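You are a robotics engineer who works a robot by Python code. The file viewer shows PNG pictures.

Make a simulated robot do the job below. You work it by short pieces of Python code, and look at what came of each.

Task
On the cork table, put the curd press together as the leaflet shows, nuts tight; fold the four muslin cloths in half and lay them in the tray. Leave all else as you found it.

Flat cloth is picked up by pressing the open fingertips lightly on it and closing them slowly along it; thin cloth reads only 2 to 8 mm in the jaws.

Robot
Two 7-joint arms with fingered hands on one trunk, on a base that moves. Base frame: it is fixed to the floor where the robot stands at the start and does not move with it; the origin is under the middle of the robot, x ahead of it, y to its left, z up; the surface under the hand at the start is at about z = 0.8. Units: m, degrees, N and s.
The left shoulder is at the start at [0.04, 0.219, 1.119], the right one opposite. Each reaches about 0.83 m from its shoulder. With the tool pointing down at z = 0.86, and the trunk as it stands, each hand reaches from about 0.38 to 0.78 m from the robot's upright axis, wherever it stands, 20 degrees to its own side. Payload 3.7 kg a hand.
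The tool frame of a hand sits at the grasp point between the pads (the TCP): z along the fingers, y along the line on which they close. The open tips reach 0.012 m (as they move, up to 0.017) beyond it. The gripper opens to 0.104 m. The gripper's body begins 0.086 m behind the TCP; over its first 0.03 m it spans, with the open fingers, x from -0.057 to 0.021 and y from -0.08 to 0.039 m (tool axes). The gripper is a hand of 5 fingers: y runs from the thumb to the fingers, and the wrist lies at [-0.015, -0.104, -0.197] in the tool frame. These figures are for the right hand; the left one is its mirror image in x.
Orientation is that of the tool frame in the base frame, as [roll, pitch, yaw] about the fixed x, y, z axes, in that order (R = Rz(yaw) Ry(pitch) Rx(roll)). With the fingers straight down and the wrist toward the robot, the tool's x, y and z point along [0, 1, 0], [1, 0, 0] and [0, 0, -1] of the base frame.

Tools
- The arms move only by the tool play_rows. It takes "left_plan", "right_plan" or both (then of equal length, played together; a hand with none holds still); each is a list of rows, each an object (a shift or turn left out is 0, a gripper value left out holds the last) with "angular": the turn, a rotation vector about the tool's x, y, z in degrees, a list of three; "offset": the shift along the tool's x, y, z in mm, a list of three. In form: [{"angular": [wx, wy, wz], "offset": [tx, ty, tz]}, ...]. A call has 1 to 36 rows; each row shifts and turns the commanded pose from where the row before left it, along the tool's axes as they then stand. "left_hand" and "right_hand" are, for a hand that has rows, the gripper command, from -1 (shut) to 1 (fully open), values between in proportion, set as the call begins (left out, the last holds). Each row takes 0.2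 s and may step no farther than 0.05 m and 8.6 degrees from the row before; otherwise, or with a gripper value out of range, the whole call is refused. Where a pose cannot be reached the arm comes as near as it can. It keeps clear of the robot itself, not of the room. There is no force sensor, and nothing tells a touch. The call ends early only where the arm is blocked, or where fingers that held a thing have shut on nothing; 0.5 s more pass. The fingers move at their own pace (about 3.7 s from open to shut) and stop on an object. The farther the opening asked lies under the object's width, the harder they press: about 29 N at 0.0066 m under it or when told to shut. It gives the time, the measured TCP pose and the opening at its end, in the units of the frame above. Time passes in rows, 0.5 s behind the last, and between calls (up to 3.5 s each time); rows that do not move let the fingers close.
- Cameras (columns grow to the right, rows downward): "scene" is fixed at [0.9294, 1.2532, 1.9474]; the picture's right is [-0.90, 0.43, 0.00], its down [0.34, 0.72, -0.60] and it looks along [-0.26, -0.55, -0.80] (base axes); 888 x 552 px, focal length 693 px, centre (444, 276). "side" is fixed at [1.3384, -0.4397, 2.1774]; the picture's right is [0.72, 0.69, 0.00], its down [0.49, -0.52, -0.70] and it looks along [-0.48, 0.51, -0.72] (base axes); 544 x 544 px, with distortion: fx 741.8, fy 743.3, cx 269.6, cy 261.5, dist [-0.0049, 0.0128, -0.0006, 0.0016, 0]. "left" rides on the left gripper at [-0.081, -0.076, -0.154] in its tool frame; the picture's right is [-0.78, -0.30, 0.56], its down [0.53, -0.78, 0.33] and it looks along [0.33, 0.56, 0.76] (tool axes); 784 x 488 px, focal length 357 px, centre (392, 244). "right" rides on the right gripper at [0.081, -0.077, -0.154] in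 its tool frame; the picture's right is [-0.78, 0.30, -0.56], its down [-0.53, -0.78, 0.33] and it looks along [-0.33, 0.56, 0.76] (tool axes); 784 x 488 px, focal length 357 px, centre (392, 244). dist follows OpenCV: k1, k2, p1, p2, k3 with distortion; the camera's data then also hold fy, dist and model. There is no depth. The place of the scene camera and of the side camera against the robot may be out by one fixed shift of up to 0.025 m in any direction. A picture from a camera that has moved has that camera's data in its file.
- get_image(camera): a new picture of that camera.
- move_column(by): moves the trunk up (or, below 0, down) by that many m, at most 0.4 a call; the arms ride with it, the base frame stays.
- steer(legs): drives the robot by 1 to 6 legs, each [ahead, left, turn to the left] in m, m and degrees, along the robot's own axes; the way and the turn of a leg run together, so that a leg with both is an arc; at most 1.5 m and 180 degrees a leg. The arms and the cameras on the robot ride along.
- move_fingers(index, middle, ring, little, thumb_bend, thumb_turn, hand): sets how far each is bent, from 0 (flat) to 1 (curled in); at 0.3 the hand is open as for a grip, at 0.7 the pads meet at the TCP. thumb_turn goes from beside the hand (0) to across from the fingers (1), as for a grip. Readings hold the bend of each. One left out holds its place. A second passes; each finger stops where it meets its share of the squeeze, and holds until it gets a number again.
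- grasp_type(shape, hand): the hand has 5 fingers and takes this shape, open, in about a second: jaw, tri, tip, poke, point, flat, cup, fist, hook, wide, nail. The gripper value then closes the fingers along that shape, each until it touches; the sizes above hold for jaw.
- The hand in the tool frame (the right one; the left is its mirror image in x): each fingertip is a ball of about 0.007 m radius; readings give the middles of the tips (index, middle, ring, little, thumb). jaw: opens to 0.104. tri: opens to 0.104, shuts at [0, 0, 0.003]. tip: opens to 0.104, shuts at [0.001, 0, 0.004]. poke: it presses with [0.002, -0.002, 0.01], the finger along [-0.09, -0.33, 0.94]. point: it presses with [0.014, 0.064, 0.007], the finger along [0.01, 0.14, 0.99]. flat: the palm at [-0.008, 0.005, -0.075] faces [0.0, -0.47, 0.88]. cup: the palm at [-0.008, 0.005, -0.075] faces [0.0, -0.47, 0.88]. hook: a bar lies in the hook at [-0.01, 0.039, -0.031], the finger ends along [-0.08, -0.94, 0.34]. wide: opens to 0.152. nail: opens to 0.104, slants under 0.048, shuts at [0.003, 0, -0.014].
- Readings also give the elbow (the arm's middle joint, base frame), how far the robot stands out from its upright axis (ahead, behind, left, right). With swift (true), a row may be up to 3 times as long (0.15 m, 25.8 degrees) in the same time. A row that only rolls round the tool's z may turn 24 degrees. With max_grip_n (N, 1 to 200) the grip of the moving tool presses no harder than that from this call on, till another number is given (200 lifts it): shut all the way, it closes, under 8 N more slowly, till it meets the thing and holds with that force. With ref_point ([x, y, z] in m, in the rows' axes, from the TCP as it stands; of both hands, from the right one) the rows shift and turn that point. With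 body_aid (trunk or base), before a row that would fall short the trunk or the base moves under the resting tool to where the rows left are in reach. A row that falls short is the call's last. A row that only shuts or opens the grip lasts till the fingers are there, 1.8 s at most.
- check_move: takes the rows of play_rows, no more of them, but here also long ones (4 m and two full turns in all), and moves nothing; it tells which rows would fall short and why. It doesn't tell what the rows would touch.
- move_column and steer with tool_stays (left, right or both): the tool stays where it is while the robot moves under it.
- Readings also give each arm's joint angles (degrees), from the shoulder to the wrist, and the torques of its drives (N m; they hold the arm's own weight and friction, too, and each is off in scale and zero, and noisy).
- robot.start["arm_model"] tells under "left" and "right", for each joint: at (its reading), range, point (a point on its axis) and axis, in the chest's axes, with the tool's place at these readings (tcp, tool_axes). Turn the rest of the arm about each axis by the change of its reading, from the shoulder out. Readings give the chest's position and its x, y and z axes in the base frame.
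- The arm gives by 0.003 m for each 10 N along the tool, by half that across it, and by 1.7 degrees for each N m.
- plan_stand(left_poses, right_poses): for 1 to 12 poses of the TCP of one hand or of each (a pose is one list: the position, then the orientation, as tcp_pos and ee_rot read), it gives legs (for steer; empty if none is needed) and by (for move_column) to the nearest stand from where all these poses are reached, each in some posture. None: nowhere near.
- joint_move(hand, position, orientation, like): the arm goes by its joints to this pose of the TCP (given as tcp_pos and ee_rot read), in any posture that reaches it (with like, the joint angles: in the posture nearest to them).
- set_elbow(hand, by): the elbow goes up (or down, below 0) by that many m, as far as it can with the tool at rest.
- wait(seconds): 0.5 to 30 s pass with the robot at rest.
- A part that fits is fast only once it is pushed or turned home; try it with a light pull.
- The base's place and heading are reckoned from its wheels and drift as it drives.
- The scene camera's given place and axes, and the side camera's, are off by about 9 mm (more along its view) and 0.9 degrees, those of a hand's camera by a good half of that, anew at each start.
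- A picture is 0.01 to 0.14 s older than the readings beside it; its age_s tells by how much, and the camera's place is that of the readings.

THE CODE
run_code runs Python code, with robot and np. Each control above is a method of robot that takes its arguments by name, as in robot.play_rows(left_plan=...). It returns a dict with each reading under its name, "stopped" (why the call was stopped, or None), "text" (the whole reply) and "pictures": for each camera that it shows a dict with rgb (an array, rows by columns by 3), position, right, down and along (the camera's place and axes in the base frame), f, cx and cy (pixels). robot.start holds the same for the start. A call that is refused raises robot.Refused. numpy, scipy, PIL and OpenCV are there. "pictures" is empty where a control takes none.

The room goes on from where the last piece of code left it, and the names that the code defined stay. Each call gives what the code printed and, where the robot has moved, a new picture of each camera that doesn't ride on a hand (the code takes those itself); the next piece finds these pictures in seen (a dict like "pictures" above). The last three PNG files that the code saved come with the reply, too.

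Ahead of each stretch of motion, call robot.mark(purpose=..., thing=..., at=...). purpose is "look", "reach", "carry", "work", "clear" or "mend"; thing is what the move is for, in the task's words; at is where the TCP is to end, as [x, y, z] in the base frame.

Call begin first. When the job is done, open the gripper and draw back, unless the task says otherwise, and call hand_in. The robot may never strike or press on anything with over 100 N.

Request:
begin()

```text
The code runs in /workdir/runs/start0.
clock: 0.0
left_tcp_pos: [0.3598, 0.4614, 0.9549]
left_ee_rot: [179.6, 0.1, 90.1]
left_grip_width: 0.1037
left_shape: jaw
left_bend: [0.3, 0.3, 0.3, 0.3, 0.3, 0.97]
left_fingertips: [[-0.0064, 0.0581, 0.0032], [0.0106, 0.0589, 0.004], [0.028, 0.0592, 0.0005], [0.0432, 0.0566, -0.0188], [0.0001, -0.0581, 0.0022]]
left_joint angles: [-2.8, 54.5, 41.2, 121.5, 64.8, -99.6, 5.9]
left_joint torques: [4.42, 10.44, 4.98, 2.26, -0.05, 0.74, 0.01]
left_elbow: [0.0468, 0.4851, 0.945]
right_tcp_pos: [0.496, 0.0856, 1.0445]
right_ee_rot: [179.8, 0.3, 89.8]
right_grip_width: 0.1037
right_shape: jaw
right_bend: [0.3, 0.3, 0.3, 0.3, 0.3, 0.97]
right_fingertips: [[0.0061, 0.0579, 0.0035], [-0.0111, 0.0596, 0.0041], [-0.0281, 0.0587, 0.0006], [-0.0428, 0.0561, -0.0182], [0.0, -0.0587, 0.0026]]
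right_joint angles: [99.5, 2.7, -78.0, 87.3, 61.4, -98.3, 79.7]
right_joint torques: [14.29, 1.33, 5.86, -0.68, -0.7, 0.23, 0.1]
right_elbow: [0.353, -0.2139, 1.175]
trunk travel left (down, up): [-0.356, 0.115]
robot x, y, heading: [-0.0027, -0.0015, 0.2]
stands out: [0.57, 0.37, 0.56, 0.28]
chest position: [0.0013, 0.0026, 1.1184]
chest axes: [[1.0, 0.0, -0.0013], [0.0, 1.0, -0.0023], [0.0013, 0.0023, 1.0]]
at 0 s; pictures: scene, side
```

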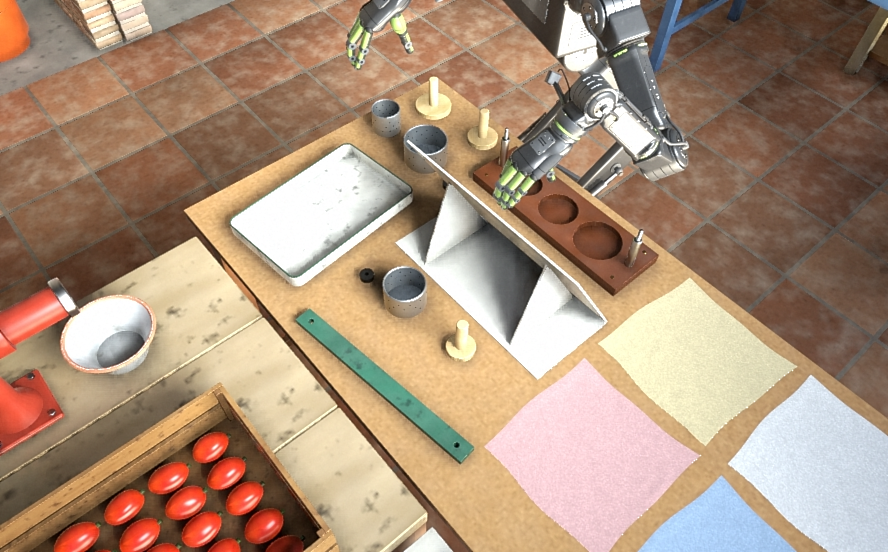

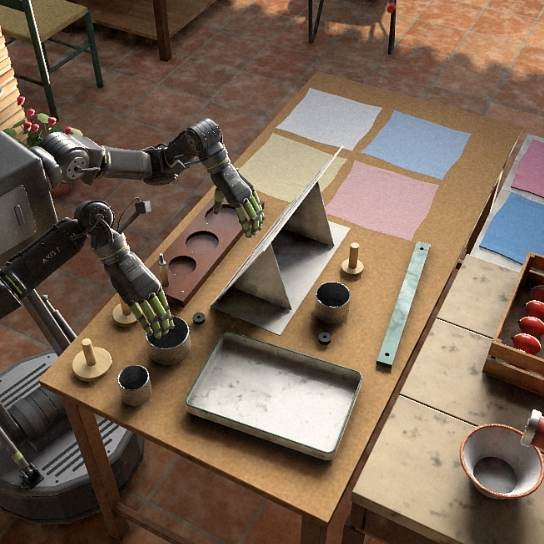

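```python
import numpy as np, cv2, json
from PIL import Image
print(robot.start.keys())
for k,v in robot.start.items():
    if k not in ('pictures','text'): print(k, v)
P0=robot.start['pictures']
for c,p in P0.items():
    print(c,{k:v for k,v in p.items() if k!='rgb'})
L=robot.get_image(camera='left'); R=robot.get_image(camera='right')
print(L.keys())
for r in (L,R):
    for c,p in r['pictures'].items():
        print(c,{k:v for k,v in p.items() if k!='rgb'})
        Image.fromarray(p['rgb']).save(f'{c}0.png')
```

```text
dict_keys(['stopped', 'text', 'clock', 'left_tcp_pos', 'left_ee_rot', 'left_grip_width', 'left_shape', 'left_bend', 'left_fingertips', 'left_joint angles', 'left_joint torques', 'left_elbow', 'right_tcp_pos', 'right_ee_rot', 'right_grip_width', 'right_shape', 'right_bend', 'right_fingertips', 'right_joint angles', 'right_joint torques', 'right_elbow', 'trunk travel left (down, up)', 'robot x, y, heading', 'stands out', 'chest position', 'chest axes', 'pictures', 'arm_model'])
stopped None
clock 0.0
left_tcp_pos [0.3598, 0.4614, 0.9549]
left_ee_rot [179.6, 0.1, 90.1]
left_grip_width 0.1037
left_shape jaw
left_bend [0.3, 0.3, 0.3, 0.3, 0.3, 0.97]
left_fingertips [[-0.0064, 0.0581, 0.0032], [0.0106, 0.0589, 0.004], [0.028, 0.0592, 0.0005], [0.0432, 0.0566, -0.0188], [0.0001, -0.0581, 0.0022]]
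left_joint angles [-2.8, 54.5, 41.2, 121.5, 64.8, -99.6, 5.9]
left_joint torques [4.42, 10.44, 4.98, 2.26, -0.05, 0.74, 0.01]
left_elbow [0.0468, 0.4851, 0.945]
right_tcp_pos [0.496, 0.0856, 1.0445]
right_ee_rot [179.8, 0.3, 89.8]
right_grip_width 0.1037
right_shape jaw
right_bend [0.3, 0.3, 0.3, 0.3, 0.3, 0.97]
right_fingertips [[0.0061, 0.0579, 0.0035], [-0.0111, 0.0596, 0.0041], [-0.0281, 0.0587, 0.0006], [-0.0428, 0.0561, -0.0182], [0.0, -0.0587, 0.0026]]
right_joint angles [99.5, 2.7, -78.0, 87.3, 61.4, -98.3, 79.7]
right_joint torques [14.29, 1.33, 5.86, -0.68, -0.7, 0.23, 0.1]
right_elbow [0.353, -0.2139, 1.175]
trunk travel left (down, up) [-0.356, 0.115]
robot x, y, heading [-0.0027, -0.0015, 0.2]
stands out [0.57, 0.37, 0.56, 0.28]
chest position [0.0013, 0.0026, 1.1184]
chest axes [[1.0, 0.0, -0.0013], [0.0, 1.0, -0.0023], [0.0013, 0.0023, 1.0]]
arm_model {'left': {'at': [-2.81, 54.53, 41.2, 121.48, 64.83, -99.56, 5.86], 'range': [[-66.0, 170.0], [-23.0, 147.0], [-147.0, 147.0], [2.0, 144.0], [-164.0, 164.0], [-115.0, 115.0], [-172.0, 172.0]], 'point': [[0.0386, 0.148, 0.001], [0.0386, 0.2165, 0.0011], [0.0359, 0.2942, -0.0538], [0.0453, 0.4829, -0.1721], [0.1164, 0.4914, -0.1084], [0.2513, 0.4713, 0.0367], [0.2848, 0.4715, -0.007]], 'axis': [[0.0, -1.0, -0.0023], [0.9989, 0.0001, -0.0478], [0.0277, -0.8158, 0.5777], [0.6287, -0.4351, -0.6446], [-0.6773, 0.101, -0.7288], [-0.0785, -0.9948, -0.0649], [-0.6089, -0.0036, 0.7932]], 'slides': [False, False, False, False, False, False, False], 'tcp': [0.3575, 0.4571, -0.1597], 'tool_axes': [[-0.0024, 1.0, 0.0027], [1.0, 0.0024, 0.0089], [0.0089, 0.0027, -1.0]]}, 'right': {'at': [99.46, 2.68, -78.01, 87.28, 61.43, -98.27, 79.65], 'range': [[-66.0, 170.0], [-23.0, 147.0], [-147.0, 147.0], [2.0, 144.0], [-164.0, 164.0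], [-115.0, 115.0], [-172.0, 172.0]], 'point': [[0.0386, -0.1532, 0.0003], [0.0386, -0.2217, 0.0001], [0.1323, -0.2262, 0.0159], [0.3513, -0.2171, 0.0568], [0.3763, -0.1278, 0.0808], [0.3878, 0.066, 0.125], [0.4211, 0.0659, 0.0813]], 'axis': [[0.0, -1.0, -0.0023], [0.1655, 0.0023, -0.9862], [0.9851, -0.0471, 0.1652], [-0.1715, -0.2097, 0.9626], [0.0574, 0.9733, 0.2223], [0.7818, -0.1823, 0.5963], [0.6062, -0.0019, -0.7953]], 'slides': [False, False, False, False, False, False, False], 'tcp': [0.4933, 0.0807, -0.0717], 'tool_axes': [[0.0033, 1.0, 0.0002], [1.0, -0.0033, 0.0055], [0.0055, 0.0001, -1.0]]}}
scene {'position': array([0.9294, 1.2532, 1.9474]), 'right': array([-0.9035,  0.4286,  0.    ]), 'down': array([ 0.3415,  0.7199, -0.6042]), 'along': array([-0.259 , -0.5459, -0.7968]), 'f': 693.2, 'cx': 444.0, 'cy': 276.0, 'age_s': 0.085}
right {'position': array([0.4184, 0.1677, 1.1986]), 'right': array([ 0.2915, -0.7754,  0.5602]), 'down': array([-0.7776, -0.5331, -0.3333]), 'along': array([ 0.5571, -0.3386, -0.7583]), 'f': 356.7, 'cx': 392.0, 'cy': 244.0, 'age_s': 0.051}
left {'position': array([0.2831, 0.3798, 1.1077]), 'right': array([-0.2903, -0.7773, -0.5582]), 'down': array([-0.7759,  0.5326, -0.338 ]), 'along': array([ 0.5601,  0.335 , -0.7577]), 'f': 356.7, 'cx': 392.0, 'cy': 244.0, 'age_s': 0.021}
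side {'position': array([ 1.3384, -0.4397,  2.1774]), 'right': array([0.7234, 0.6904, 0.    ]), 'down': array([ 0.4938, -0.5174, -0.6989]), 'along': array([-0.4826,  0.5056, -0.7152]), 'f': 741.8, 'cx': 269.6, 'cy': 261.5, 'fy': 743.3, 'dist': array([-0.0049,  0.0128, -0.0006,  0.0016,  0.    ]), 'model': 'radial', 'age_s': 0.087}
dict_keys(['stopped', 'text', 'taken', 'pictures'])
left {'position': array([0.2831, 0.3798, 1.1077]), 'right': array([-0.2903, -0.7773, -0.5582]), 'down': array([-0.7759,  0.5326, -0.338 ]), 'along': array([ 0.5601,  0.335 , -0.7577]), 'f': 356.7, 'cx': 392.0, 'cy': 244.0, 'age_s': 0.021}
right {'position': array([0.4184, 0.1677, 1.1986]), 'right': array([ 0.2915, -0.7754,  0.5602]), 'down': array([-0.7776, -0.5331, -0.3333]), 'along': array([ 0.5571, -0.3386, -0.7583]), 'f': 356.7, 'cx': 392.0, 'cy': 244.0, 'age_s': 0.051}
at 0 s; pictures: left0.png, right0.png
```

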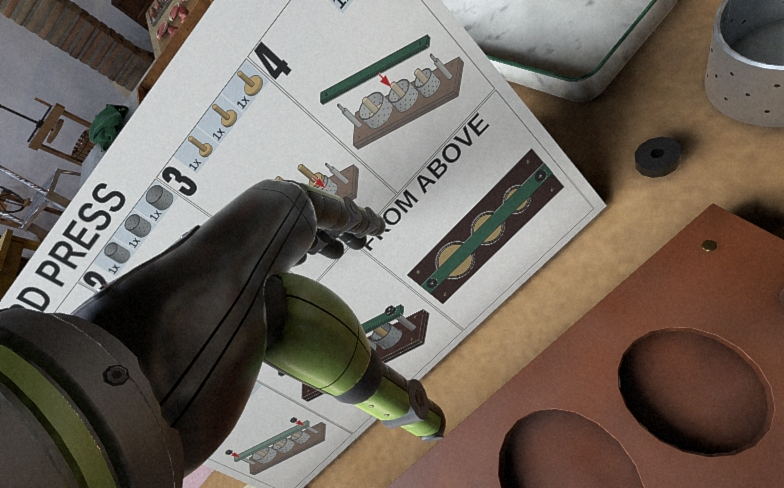

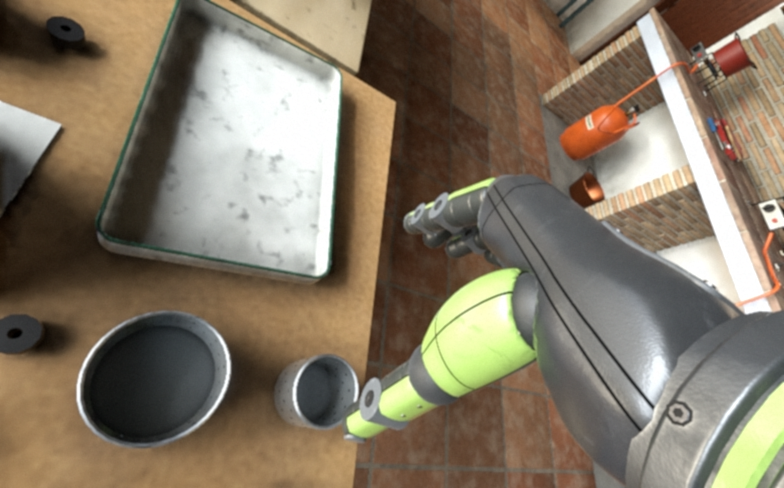

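```python
def up(img,box,s,name):
    x0,y0,x1,y1=box
    im=cv2.resize(img[y0:y1,x0:x1],None,fx=s,fy=s,interpolation=cv2.INTER_CUBIC)
    Image.fromarray(im).save(name)
    return im
def cam(c):
    return robot.get_image(camera=c)['pictures'][c]
def ray(p,u,v):
    fy=p.get('fy',p['f'])
    x=(u-p['cx'])/p['f']; y=(v-p['cy'])/fy
    if 'dist' in p:
        K=np.array([[p['f'],0,p['cx']],[0,fy,p['cy']],[0,0,1]])
        x,y=cv2.undistortPoints(np.array([[[u,v]]],float),K,np.array(p['dist']))[0,0]
    d=np.array(p['right'])*x+np.array(p['down'])*y+np.array(p['along'])
    return np.array(p['position']),d/np.linalg.norm(d)
def onz(p,u,v,z):
    o,d=ray(p,u,v); return o+d*(z-o[2])/d[2]
def proj(p,X):
    X=np.atleast_2d(np.array(X,float))-np.array(p['position'])
    x=X@p['right'];y=X@p['down'];z=X@p['along']
    x=x/z;y=y/z
    if 'dist' in p:
        k1,k2,p1,p2,k3=p['dist'];r2=x*x+y*y;rad=1+k1*r2+k2*r2*r2+k3*r2**3
        x,y=x*rad+2*p1*x*y+p2*(r2+2*x*x), y*rad+p1*(r2+2*y*y)+2*p2*x*y
    return np.stack([p['cx']+p['f']*x,p['cy']+p.get('fy',p['f'])*y],-1)
def tri(obs):
    A=np.zeros((3,3));b=np.zeros(3)
    rs=[ray(*o) for o in obs]
    for o,d in rs:
        M=np.eye(3)-np.outer(d,d);A+=M;b+=M@o
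    X=np.linalg.solve(A,b)
    return X,[round(float(np.linalg.norm(np.cross(X-o,d))),4) for o,d in rs]
def ortho(p,x0,x1,y0,y1,z,res=0.001,name=None,grid=0.05):
    # picture: up = +x, left = +y
    xs=np.arange(x1,x0,-res);ys=np.arange(y1,y0,-res)
    XX,YY=np.meshgrid(xs,ys,indexing='ij')
    uv=proj(p,np.stack([XX.ravel(),YY.ravel(),np.full(XX.size,z)],1)).astype(np.float32)
    im=cv2.remap(p['rgb'],uv[:,0].reshape(XX.shape),uv[:,1].reshape(XX.shape),cv2.INTER_CUBIC)
    im=np.ascontiguousarray(im)
    if grid:
        for x in np.arange(np.ceil(x0/grid)*grid,x1,grid):
            r=int(round((x1-x)/res)); cv2.line(im,(0,r),(8,r),(255,255,0),1); cv2.putText(im,f'{x:.2f}',(10,r+4),0,0.35,(255,255,0),1)
            for y in np.arange(np.ceil(y0/grid)*grid,y1,grid):
                c=int(round((y1-y)/res)); cv2.drawMarker(im,(c,r),(0,255,255),0,5,1)
        for y in np.arange(np.ceil(y0/grid)*grid,y1,grid):
            c=int(round((y1-y)/res)); cv2.putText(im,f'{y:.2f}',(c-14,12),0,0.35,(255,255,0),1)
    if name: Image.fromarray(im).save(name)
    return im
im=P0['left']['rgb']
M=cv2.getRotationMatrix2D((330,240),-48,2.2); M[:,2]+=[300,380]
Image.fromarray(cv2.warpAffine(im,M,(1400,1200),flags=cv2.INTER_CUBIC)).save('leaf.png')
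up(P0['scene']['rgb'],(280,50,680,480),3,'sc.png')
up(P0['side']['rgb'],(40,170,450,480),3,'sd.png')
```

```text
at 0 s; pictures: leaf.png, sc.png, sd.png
```

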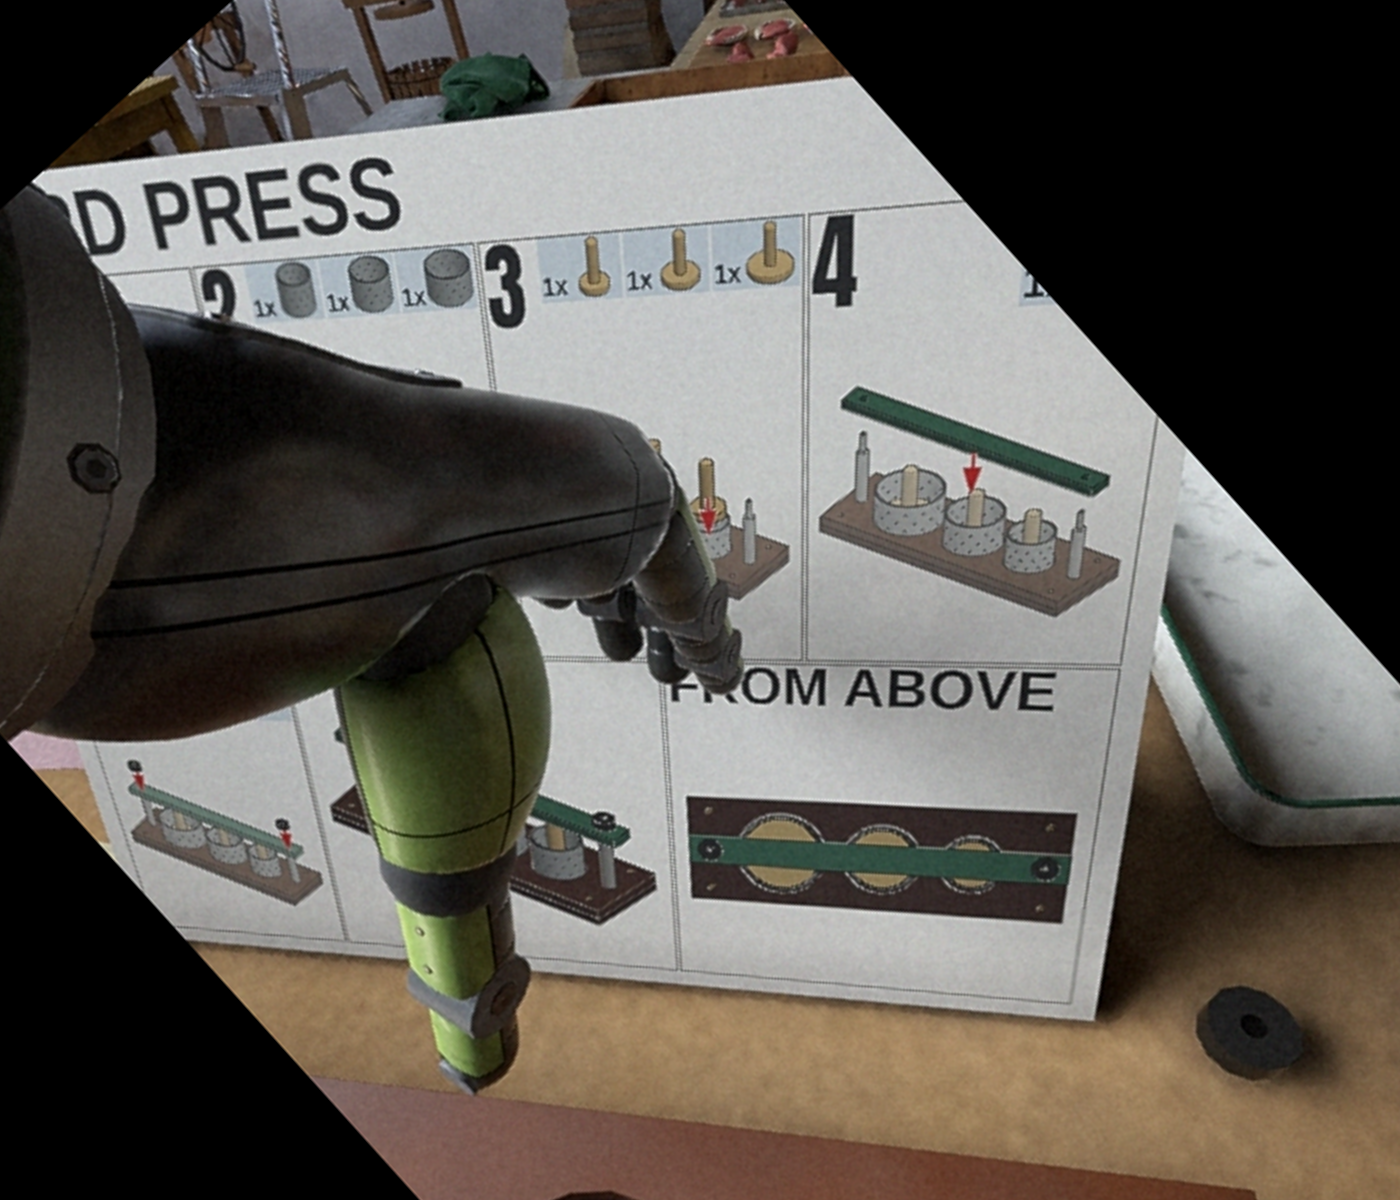

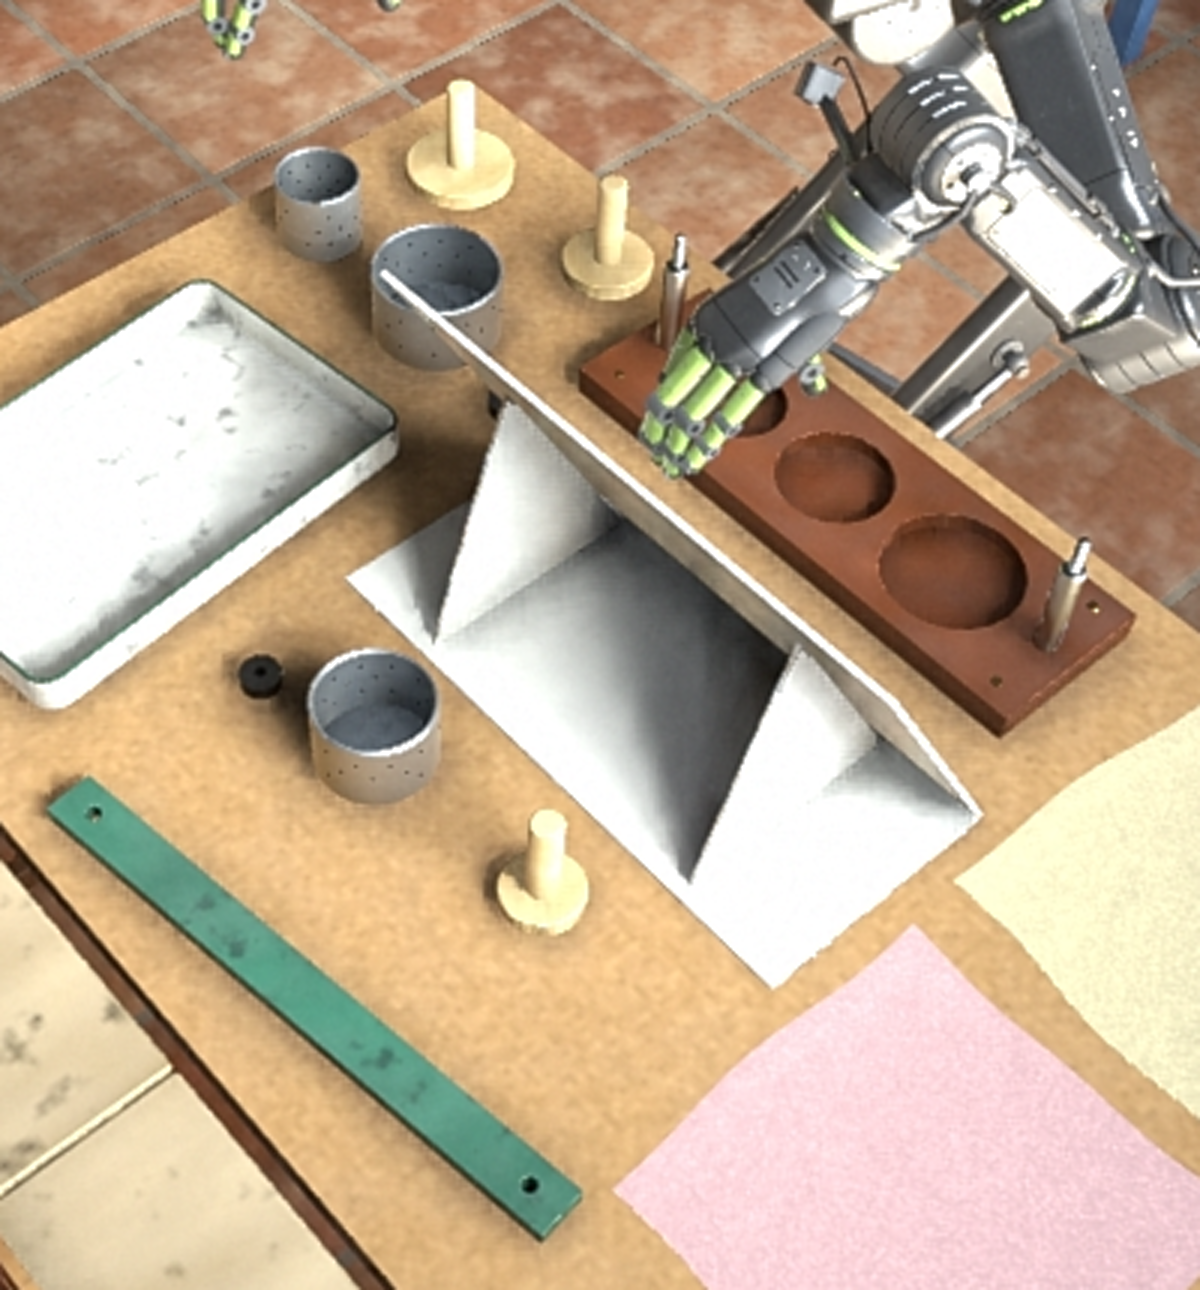

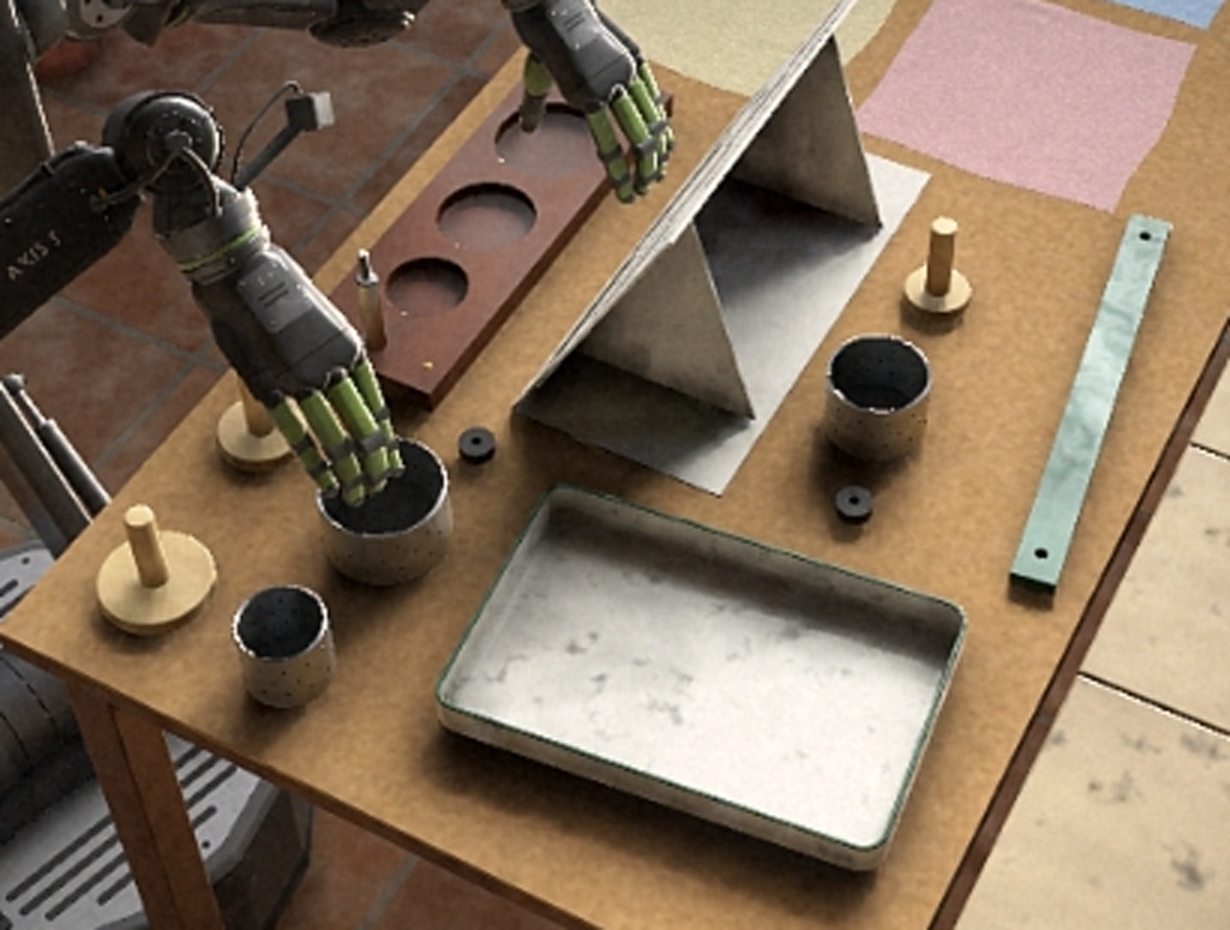

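```python
sc,sd,lf,rt=P0['scene'],P0['side'],P0['left'],P0['right']
def S(u,v): return (sc,280+(u+0.5)/3-0.5,50+(v+0.5)/3-0.5)
def D(u,v): return (sd,40+(u+0.5)/3-0.5,170+(v+0.5)/3-0.5)
pts={'nut2':[S(261,670),D(853,499),(rt,65,29)],
'postR':[S(680,237),D(364,254)],
'barhole1':[S(95,813),D(1041,553)],
'barhole2':[S(530,1184),D(1144,236)],
'folS top':[S(547,822),D(944,225)],
'folL top':[S(461,88),D(139,516)],
'mouldM':[S(374,701),D(879,372)],
'mouldS':[S(318,175),D(281,622),(rt,326,392)],
'mouldL':[S(437,268),D(383,485),(rt,155,379)],
'stand corner':[S(347,578),D(720,493),(rt,62,125)],
'stand corner2':[S(774,988),D(930,175)],
'pinkcorner':[S(616,1190),D(1113,210)],
'nut1':[D(477,439),(rt,16,333),(lf,657,153)],
'screw':[S(620,373),D(428,365),(lf,709,245)],
'recessM':[S(834,477),D(487,214)],
'recessS':[D(427,286),(lf,696,390)],
}
for k,o in pts.items(): 
    X,e=tri(o); print(k,X.round(4),e)
ortho(sc,0.15,1.05,-0.15,1.5,0.8,0.0015,'o_sc.png',0.1)
ortho(sd,0.15,1.05,-0.15,1.5,0.8,0.0015,'o_sd.png',0.1)
```

```text
nut2 [0.6929 0.4158 0.8279] [0.012, 0.0107, 0.0105]
postR [0.3131 0.2685 0.9515] [0.0011, 0.0011]
barhole1 [0.8356 0.4786 0.8391] [0.0091, 0.0091]
barhole2 [0.6903 0.8185 0.8278] [0.0112, 0.0112]
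folS top [0.5984 0.6454 0.903 ] [0.0082, 0.0082]
folL top [0.366  0.0048 0.9159] [0.0011, 0.0011]
mouldM [0.6513 0.5024 0.8806] [0.0075, 0.0075]
mouldS [0.4876 0.0278 0.8815] [0.0129, 0.0033, 0.0135]
mouldL [0.4464 0.1586 0.8818] [0.0096, 0.0031, 0.0109]
stand corner [0.607  0.3563 0.8174] [0.0104, 0.0094, 0.0098]
stand corner2 [0.4972 0.7626 0.8131] [0.0091, 0.0091]
pinkcorner [0.6448 0.8382 0.8149] [0.0108, 0.0108]
nut1 [0.4295 0.2699 0.8151] [0.0066, 0.0102, 0.0075]
screw [0.3542 0.2894 0.8398] [0.014, 0.0034, 0.0154]
recessM [0.2661 0.435  0.8435] [0.0041, 0.0041]
recessS [0.2795 0.3544 0.829 ] [0.0041, 0.0041]
at 0 s; pictures: o_sc.png, o_sd.png
```

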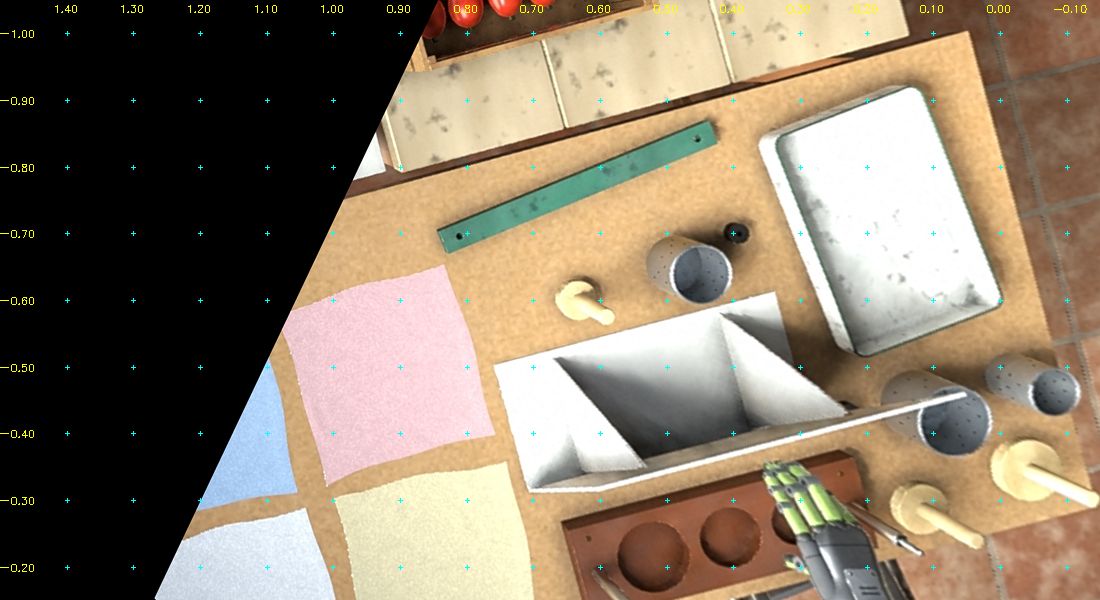

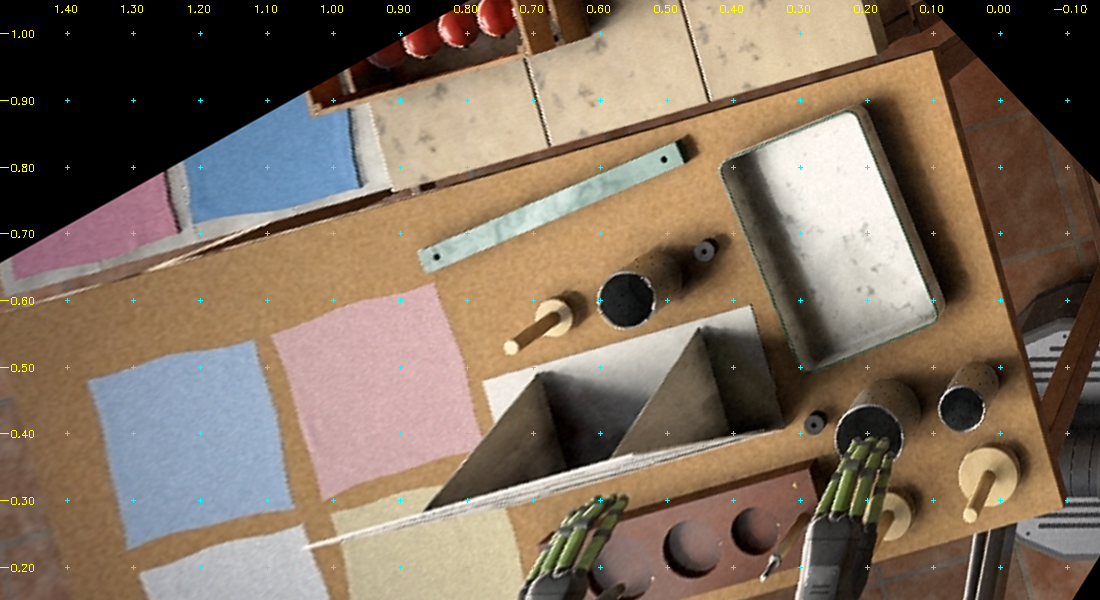

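```python
def avg(c,n=6):
    ps=[cam(c) for _ in range(n)]
    p=dict(ps[-1]); p['rgb']=np.clip(np.mean([q['rgb'].astype(float) for q in ps],0)+0.5,0,255).astype(np.uint8)
    return p
sc,sd,lf,rt=[avg(c) for c in ('scene','side','left','right')]
A0={'scene':sc,'side':sd,'left':lf,'right':rt}
def crops(items,name,half=14,s=8,cols=6,gain=1.0):
    tiles=[]
    for lab,p,u,v in items:
        W=2*half*s
        M=np.array([[s,0,W/2-s*u],[0,s,W/2-s*v]],float)
        t=cv2.warpAffine(p['rgb'],M,(W,W),flags=cv2.INTER_CUBIC)
        if gain!=1: t=(255*(t/255.)**(1/gain)).astype(np.uint8)
        c=int(W/2)
        for a,b in (((c-14,c),(c-4,c)),((c+4,c),(c+14,c)),((c,c-14),(c,c-4)),((c,c+4),(c,c+14))): cv2.line(t,a,b,(255,0,0),1)
        cv2.putText(t,f'{lab}',(2,12),0,0.42,(0,255,255),1); cv2.putText(t,f'{u:.1f},{v:.1f}',(2,W-4),0,0.42,(0,255,255),1)
        t[0,:]=255;t[:,0]=255
        tiles.append(t)
    while len(tiles)%cols: tiles.append(np.zeros_like(tiles[0]))
    Image.fromarray(np.vstack([np.hstack(tiles[i:i+cols]) for i in range(0,len(tiles),cols)])).save(name)
def s_(u,v): return ('scene',)+S(u,v)[1:]
def d_(u,v): return ('side',)+D(u,v)[1:]
F={'nut2':[s_(261,670),d_(853,499),('right',65,29)],
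'postR':[s_(680,237),d_(364,254)],
'bh1':[s_(95,813),d_(1041,553)],
'bh2':[s_(530,1184),d_(1144,236)],
'folS':[s_(547,822),d_(944,225)],
'folL':[s_(461,88),d_(139,516)],
'st1':[s_(347,578),d_(720,493),('right',62,125)],
'st2':[s_(774,988),d_(930,175)],
'st3':[d_(513,410),('left',607,206)],
'pink':[s_(616,1190),d_(1113,210)],
'nut1':[d_(477,439),('right',16,333),('left',657,153)],
'screw':[s_(620,373),d_(428,365),('left',709,245)],
'bc':[s_(581,366),d_(431,392),('left',714,204)],
'tabFR':[('scene',186,210),('side',328,522),('right',395,102)],
'tabNR':[('scene',437,78),('side',41,382)],
'ltop':[s_(383,272),d_(668,245)],
}
items=[(k+':'+c,A0[c],u,v) for k,o in F.items() for c,u,v in o]
crops(items[:20],'c1.png',cols=5,gain=1.3);crops(items[20:],'c2.png',cols=5,gain=1.3)
```

```text
at 0 s; pictures: c1.png, c2.png
```

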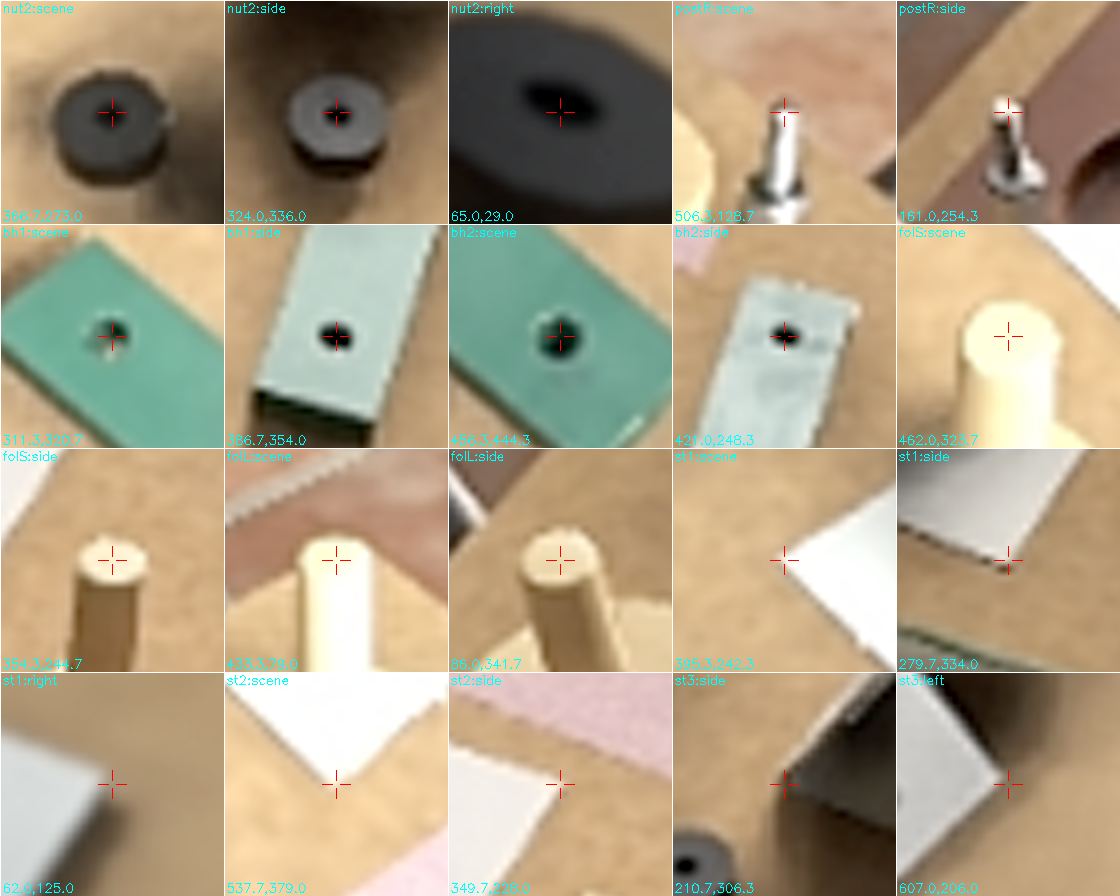

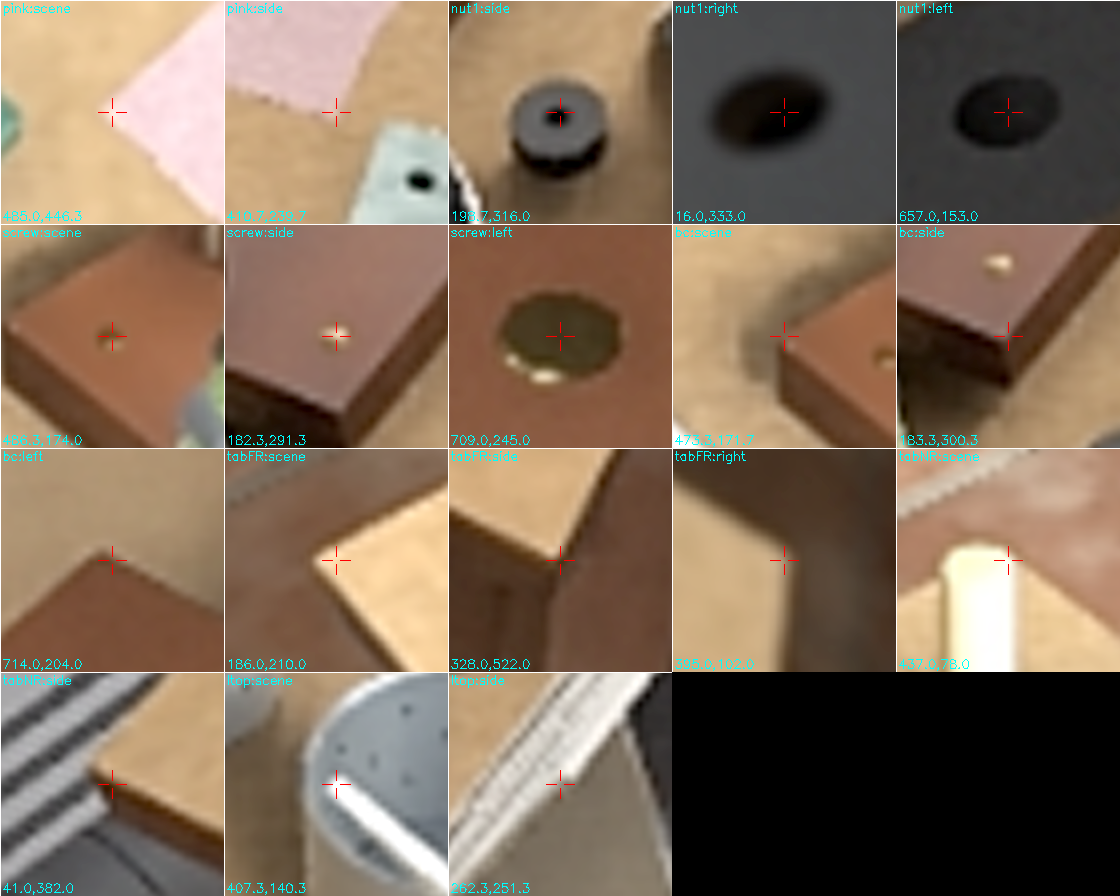

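```python
from scipy.spatial.transform import Rotation as Ro
from scipy.optimize import least_squares
F={'nut2':[('scene',366.6,273.3),('side',324.0,336.2),('right',65,27.8)],
'postR':[('scene',506.3,128.7),('side',160.6,254.0)],
'bh1':[('scene',311.1,320.8),('side',386.7,354.1)],
'bh2':[('scene',456.3,444.6),('side',421.0,248.3)],
'folS':[('scene',462.2,323.9),('side',354.3,244.7)],
'folL':[('scene',433.3,79.0),('side',86.0,341.2)],
'st1':[('scene',395.0,242.2),('side',279.6,334.2),('right',61.8,123.6)],
'st2':[('scene',537.6,379.6),('side',349.9,227.2)],
'st3':[('side',210.3,306.3),('left',606.6,205.5)],
'pink':[('scene',485.0,446.3),('side',410.2,240.3)],
'nut1':[('side',198.3,316.5),('right',14.1,332.9),('left',656.9,152.8)],
'screw':[('scene',486.1,174.2),('side',182.1,291.2),('left',709,245)],
'bc':[('scene',473.2,172.6),('side',183.2,301.0),('left',713,202.6)],
'tabFR':[('scene',183.2,209.8),('side',327.2,521.6),('right',396.2,100.3)],
'ltop':[('scene',407.0,139.8),('side',262.8,251.0)],
}
def Rof(rpy): return Ro.from_euler('xyz',rpy,degrees=True).as_matrix()
def adj(p,d):
    q=dict(p); Rm=np.stack([p['right'],p['down'],p['along']],1)
    u,_,vt=np.linalg.svd(Rm); Rm=u@vt
    R2=Rm@Ro.from_rotvec(d[3:6]).as_matrix()
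    q['position']=np.array(p['position'])+Rm@d[:3]; q['right'],q['down'],q['along']=R2.T
    q['cx']=p['cx']-0.5;q['cy']=p['cy']-0.5
    return q
names=list(F); cams=['scene','side','left','right']
X0=np.array([tri([(A0[c],u,v) for c,u,v in F[k]])[0] for k in names])
def res(x):
    d=x[:24].reshape(4,6); X=x[24:-1].reshape(-1,3); zt=x[-1]
    C={c:adj(A0[c],d[i]) for i,c in enumerate(cams)}
    r=[]
    for k,Xk in zip(names,X):
        for c,u,v in F[k]: r+=list((proj(C[c],Xk)[0]-[u,v])/0.5)
    for i in range(4):
        r+=list(d[i,:3]/(0.016 if i<2 else 0.004)); r+=list(d[i,3:]/np.radians(0.6 if i<2 else 0.4))
    g=dict(zip(names,X))
    r+=[(g['tabFR'][2]-zt)/0.0005,(g['pink'][2]-zt-0.001)/0.001,(g['st1'][2]-zt-0.002)/0.001,(g['st2'][2]-g['st1'][2])/0.0005,(g['st3'][2]-zt-0.002)/0.002,(g['nut1'][2]-g['nut2'][2])/0.0003,(g['bh1'][2]-g['bh2'][2])/0.0003,(g['folS'][2]-g['folL'][2])/0.002,(g['screw'][2]-g['bc'][2]-0.0005)/0.001]
    return np.array(r)
s=least_squares(res,np.r_[np.zeros(24),X0.ravel(),0.8])
print(s.cost,s.x[-1]); d=s.x[:24].reshape(4,6)
for i,c in enumerate(cams): print(c,(d[i,:3]*1000).round(1),np.degrees(d[i,3:]).round(2))
for k,X in zip(names,s.x[24:-1].reshape(-1,3)): print(k,X.round(4))
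C0={c:adj(A0[c],d[i]) for i,c in enumerate(cams)}
st=robot.start
items=[]
for h in ('left','right'):
    T=np.array(st[h+'_tcp_pos'])+np.array(st[h+'_fingertips'])@Rof(st[h+'_ee_rot']).T
    for c in ('scene','side',h):
        im=C0[c]['rgb']; uv=proj(C0[c],T); m=(uv.min(0)+uv.max(0))/2
        half=45 if c in('scene','side') else 150; sc_=400/(2*half)
        M=np.array([[sc_,0,200-sc_*m[0]],[0,sc_,200-sc_*m[1]]])
        t=cv2.warpAffine(im,M,(400,400),flags=cv2.INTER_CUBIC)
        for q,X in zip(uv,T):
            rr=0.007*C0[c]['f']/((X-C0[c]['position'])@C0[c]['along'])*sc_
            cv2.circle(t,tuple((M@np.r_[q,1]).round().astype(int)),int(rr),(255,0,0),1)
        items.append(t)
Image.fromarray(np.vstack([np.hstack(items[:3]),np.hstack(items[3:])])).save('ft.png')
```

```text
11.156885070508247 0.792739793252421
scene [-2.5  3.9 17.8] [-0.63  0.71 -0.47]
side [ -7.2  14.7 -21.9] [0.14 0.46 0.41]
left [ 2.  -1.5 -3. ] [ 0.04  0.13 -0.08]
right [-4.6 -2.8 -0.9] [ 0.25 -0.45 -0.11]
nut2 [0.6944 0.4308 0.8079]
postR [0.3026 0.2793 0.9243]
bh1 [0.8329 0.4907 0.8062]
bh2 [0.69   0.8338 0.8062]
folS [0.5957 0.6602 0.8802]
folL [0.351  0.0107 0.8801]
st1 [0.6072 0.3701 0.795 ]
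st2 [0.496  0.7796 0.7949]
st3 [0.4212 0.3188 0.7945]
pink [0.6439 0.8528 0.7933]
nut1 [0.4322 0.2704 0.8078]
screw [0.3512 0.2932 0.8179]
bc [0.3747 0.2734 0.817 ]
tabFR [0.9894 0.0913 0.7928]
ltop [0.5662 0.3579 1.0569]
at 0 s; pictures: ft.png
```

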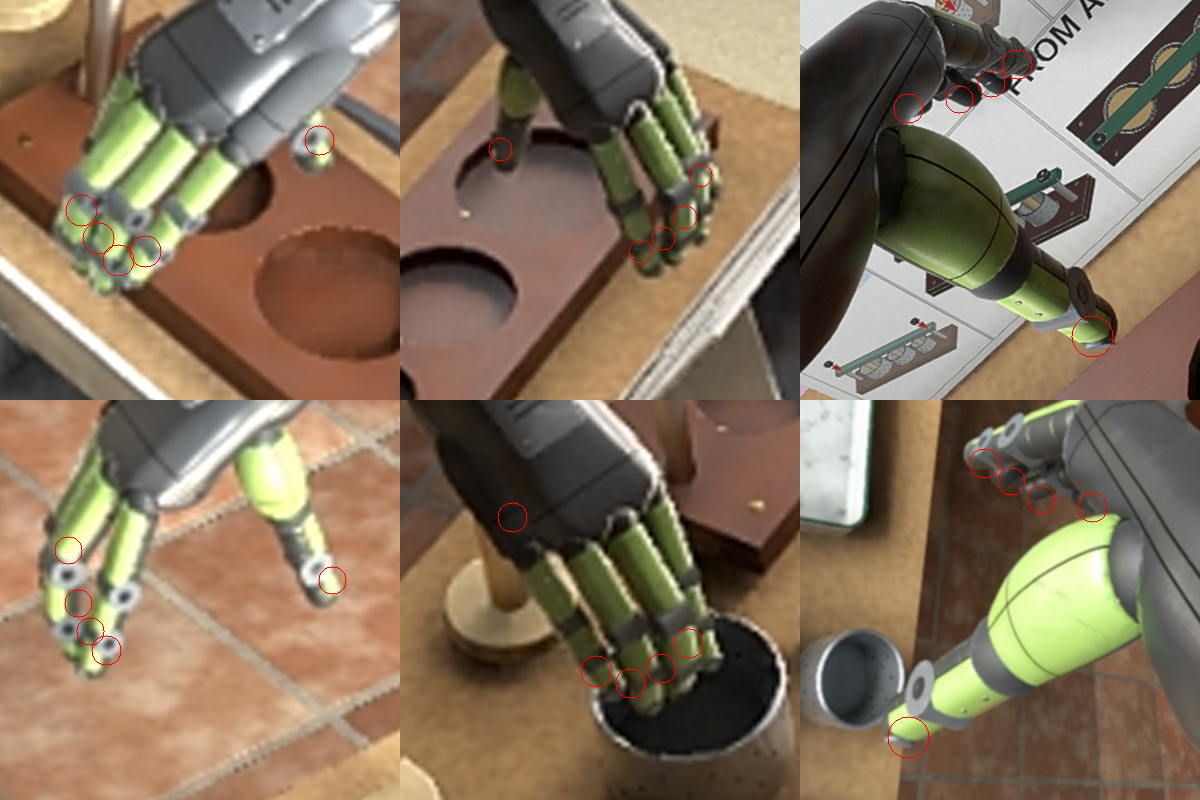

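```python
off={('left','scene'):(-7,19),('right','scene'):(-10,15),('left','side'):(7,11),('right','side'):(18,17)}
TP={h:(np.array(st[h+'_tcp_pos'])+np.array(st[h+'_fingertips'])@Rof(st[h+'_ee_rot']).T)[[0,4]].mean(0) for h in('left','right')}
obsT={k:proj(C0[k[1]],TP[k[0]])[0]+np.array(v)/4.44 for k,v in off.items()}
def res2(x):
    r=list(res(x)); d=x[:24].reshape(4,6)
    for (h,c),uv in obsT.items():
        r+=list((proj(adj(A0[c],d[cams.index(c)]),TP[h])[0]-uv)/1.3)
    return np.array(r)
s=least_squares(res2,s.x)
print(s.cost,s.x[-1],res2(s.x)[-8:].round(1)); d=s.x[:24].reshape(4,6)
for i,c in enumerate(cams): print(c,(d[i,:3]*1000).round(1),np.degrees(d[i,3:]).round(2))
G=dict(zip(names,s.x[24:-1].reshape(-1,3)))
for k,X in G.items(): print(k,X.round(4))
CAL={c:d[i].copy() for i,c in enumerate(cams)}
C0={c:adj(A0[c],CAL[c]) for c in cams}
ZT=s.x[-1]
for nm,(c,u,v) in {'tabNR':('side',38.3,380.2),'tabNL':('side',317,73),'tabFL':('side',521,130)}.items(): print(nm,onz(C0[c],u,v,ZT).round(3))
a=ortho(C0['scene'],0.05,0.55,-0.1,0.8,ZT+0.024,0.0007,None,0.05)
b=ortho(C0['side'],0.05,0.55,-0.1,0.8,ZT+0.024,0.0007,None,0.05)
Image.fromarray(a).save('o1.png');Image.fromarray(b).save('o2.png')
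```

```text
14.968269309317503 0.7994363134940339 [ 0.  -0.4  0.2 -0.1  0.3 -0.3 -1.2 -0.6]
scene [-1.3 -3.  22.5] [-0.58  0.8  -0.41]
side [-14.6   8.6 -16.8] [0.12 0.53 0.5 ]
left [ 3.3 -1.6 -6.8] [ 0.07  0.28 -0.12]
right [-3.   0.  -6.5] [ 0.19 -0.4  -0.04]
nut2 [0.6884 0.4278 0.8144]
postR [0.2985 0.2778 0.9308]
bh1 [0.8265 0.4873 0.8128]
bh2 [0.6849 0.8289 0.8128]
folS [0.5909 0.6564 0.8867]
folL [0.3461 0.0104 0.8869]
st1 [0.6016 0.3675 0.8017]
st2 [0.4918 0.7752 0.8017]
st3 [0.4164 0.3166 0.8014]
pink [0.639  0.8478 0.8   ]
nut1 [0.4275 0.2687 0.8144]
screw [0.3473 0.2915 0.8253]
bc [0.3704 0.2721 0.8242]
tabFR [0.9814 0.0896 0.7995]
ltop [0.561  0.3556 1.0626]
tabNR [ 0.29  -0.1    0.799]
tabNL [-0.085  1.314  0.799]
tabFL [0.603 1.497 0.799]
at 0 s; pictures: o1.png, o2.png
```

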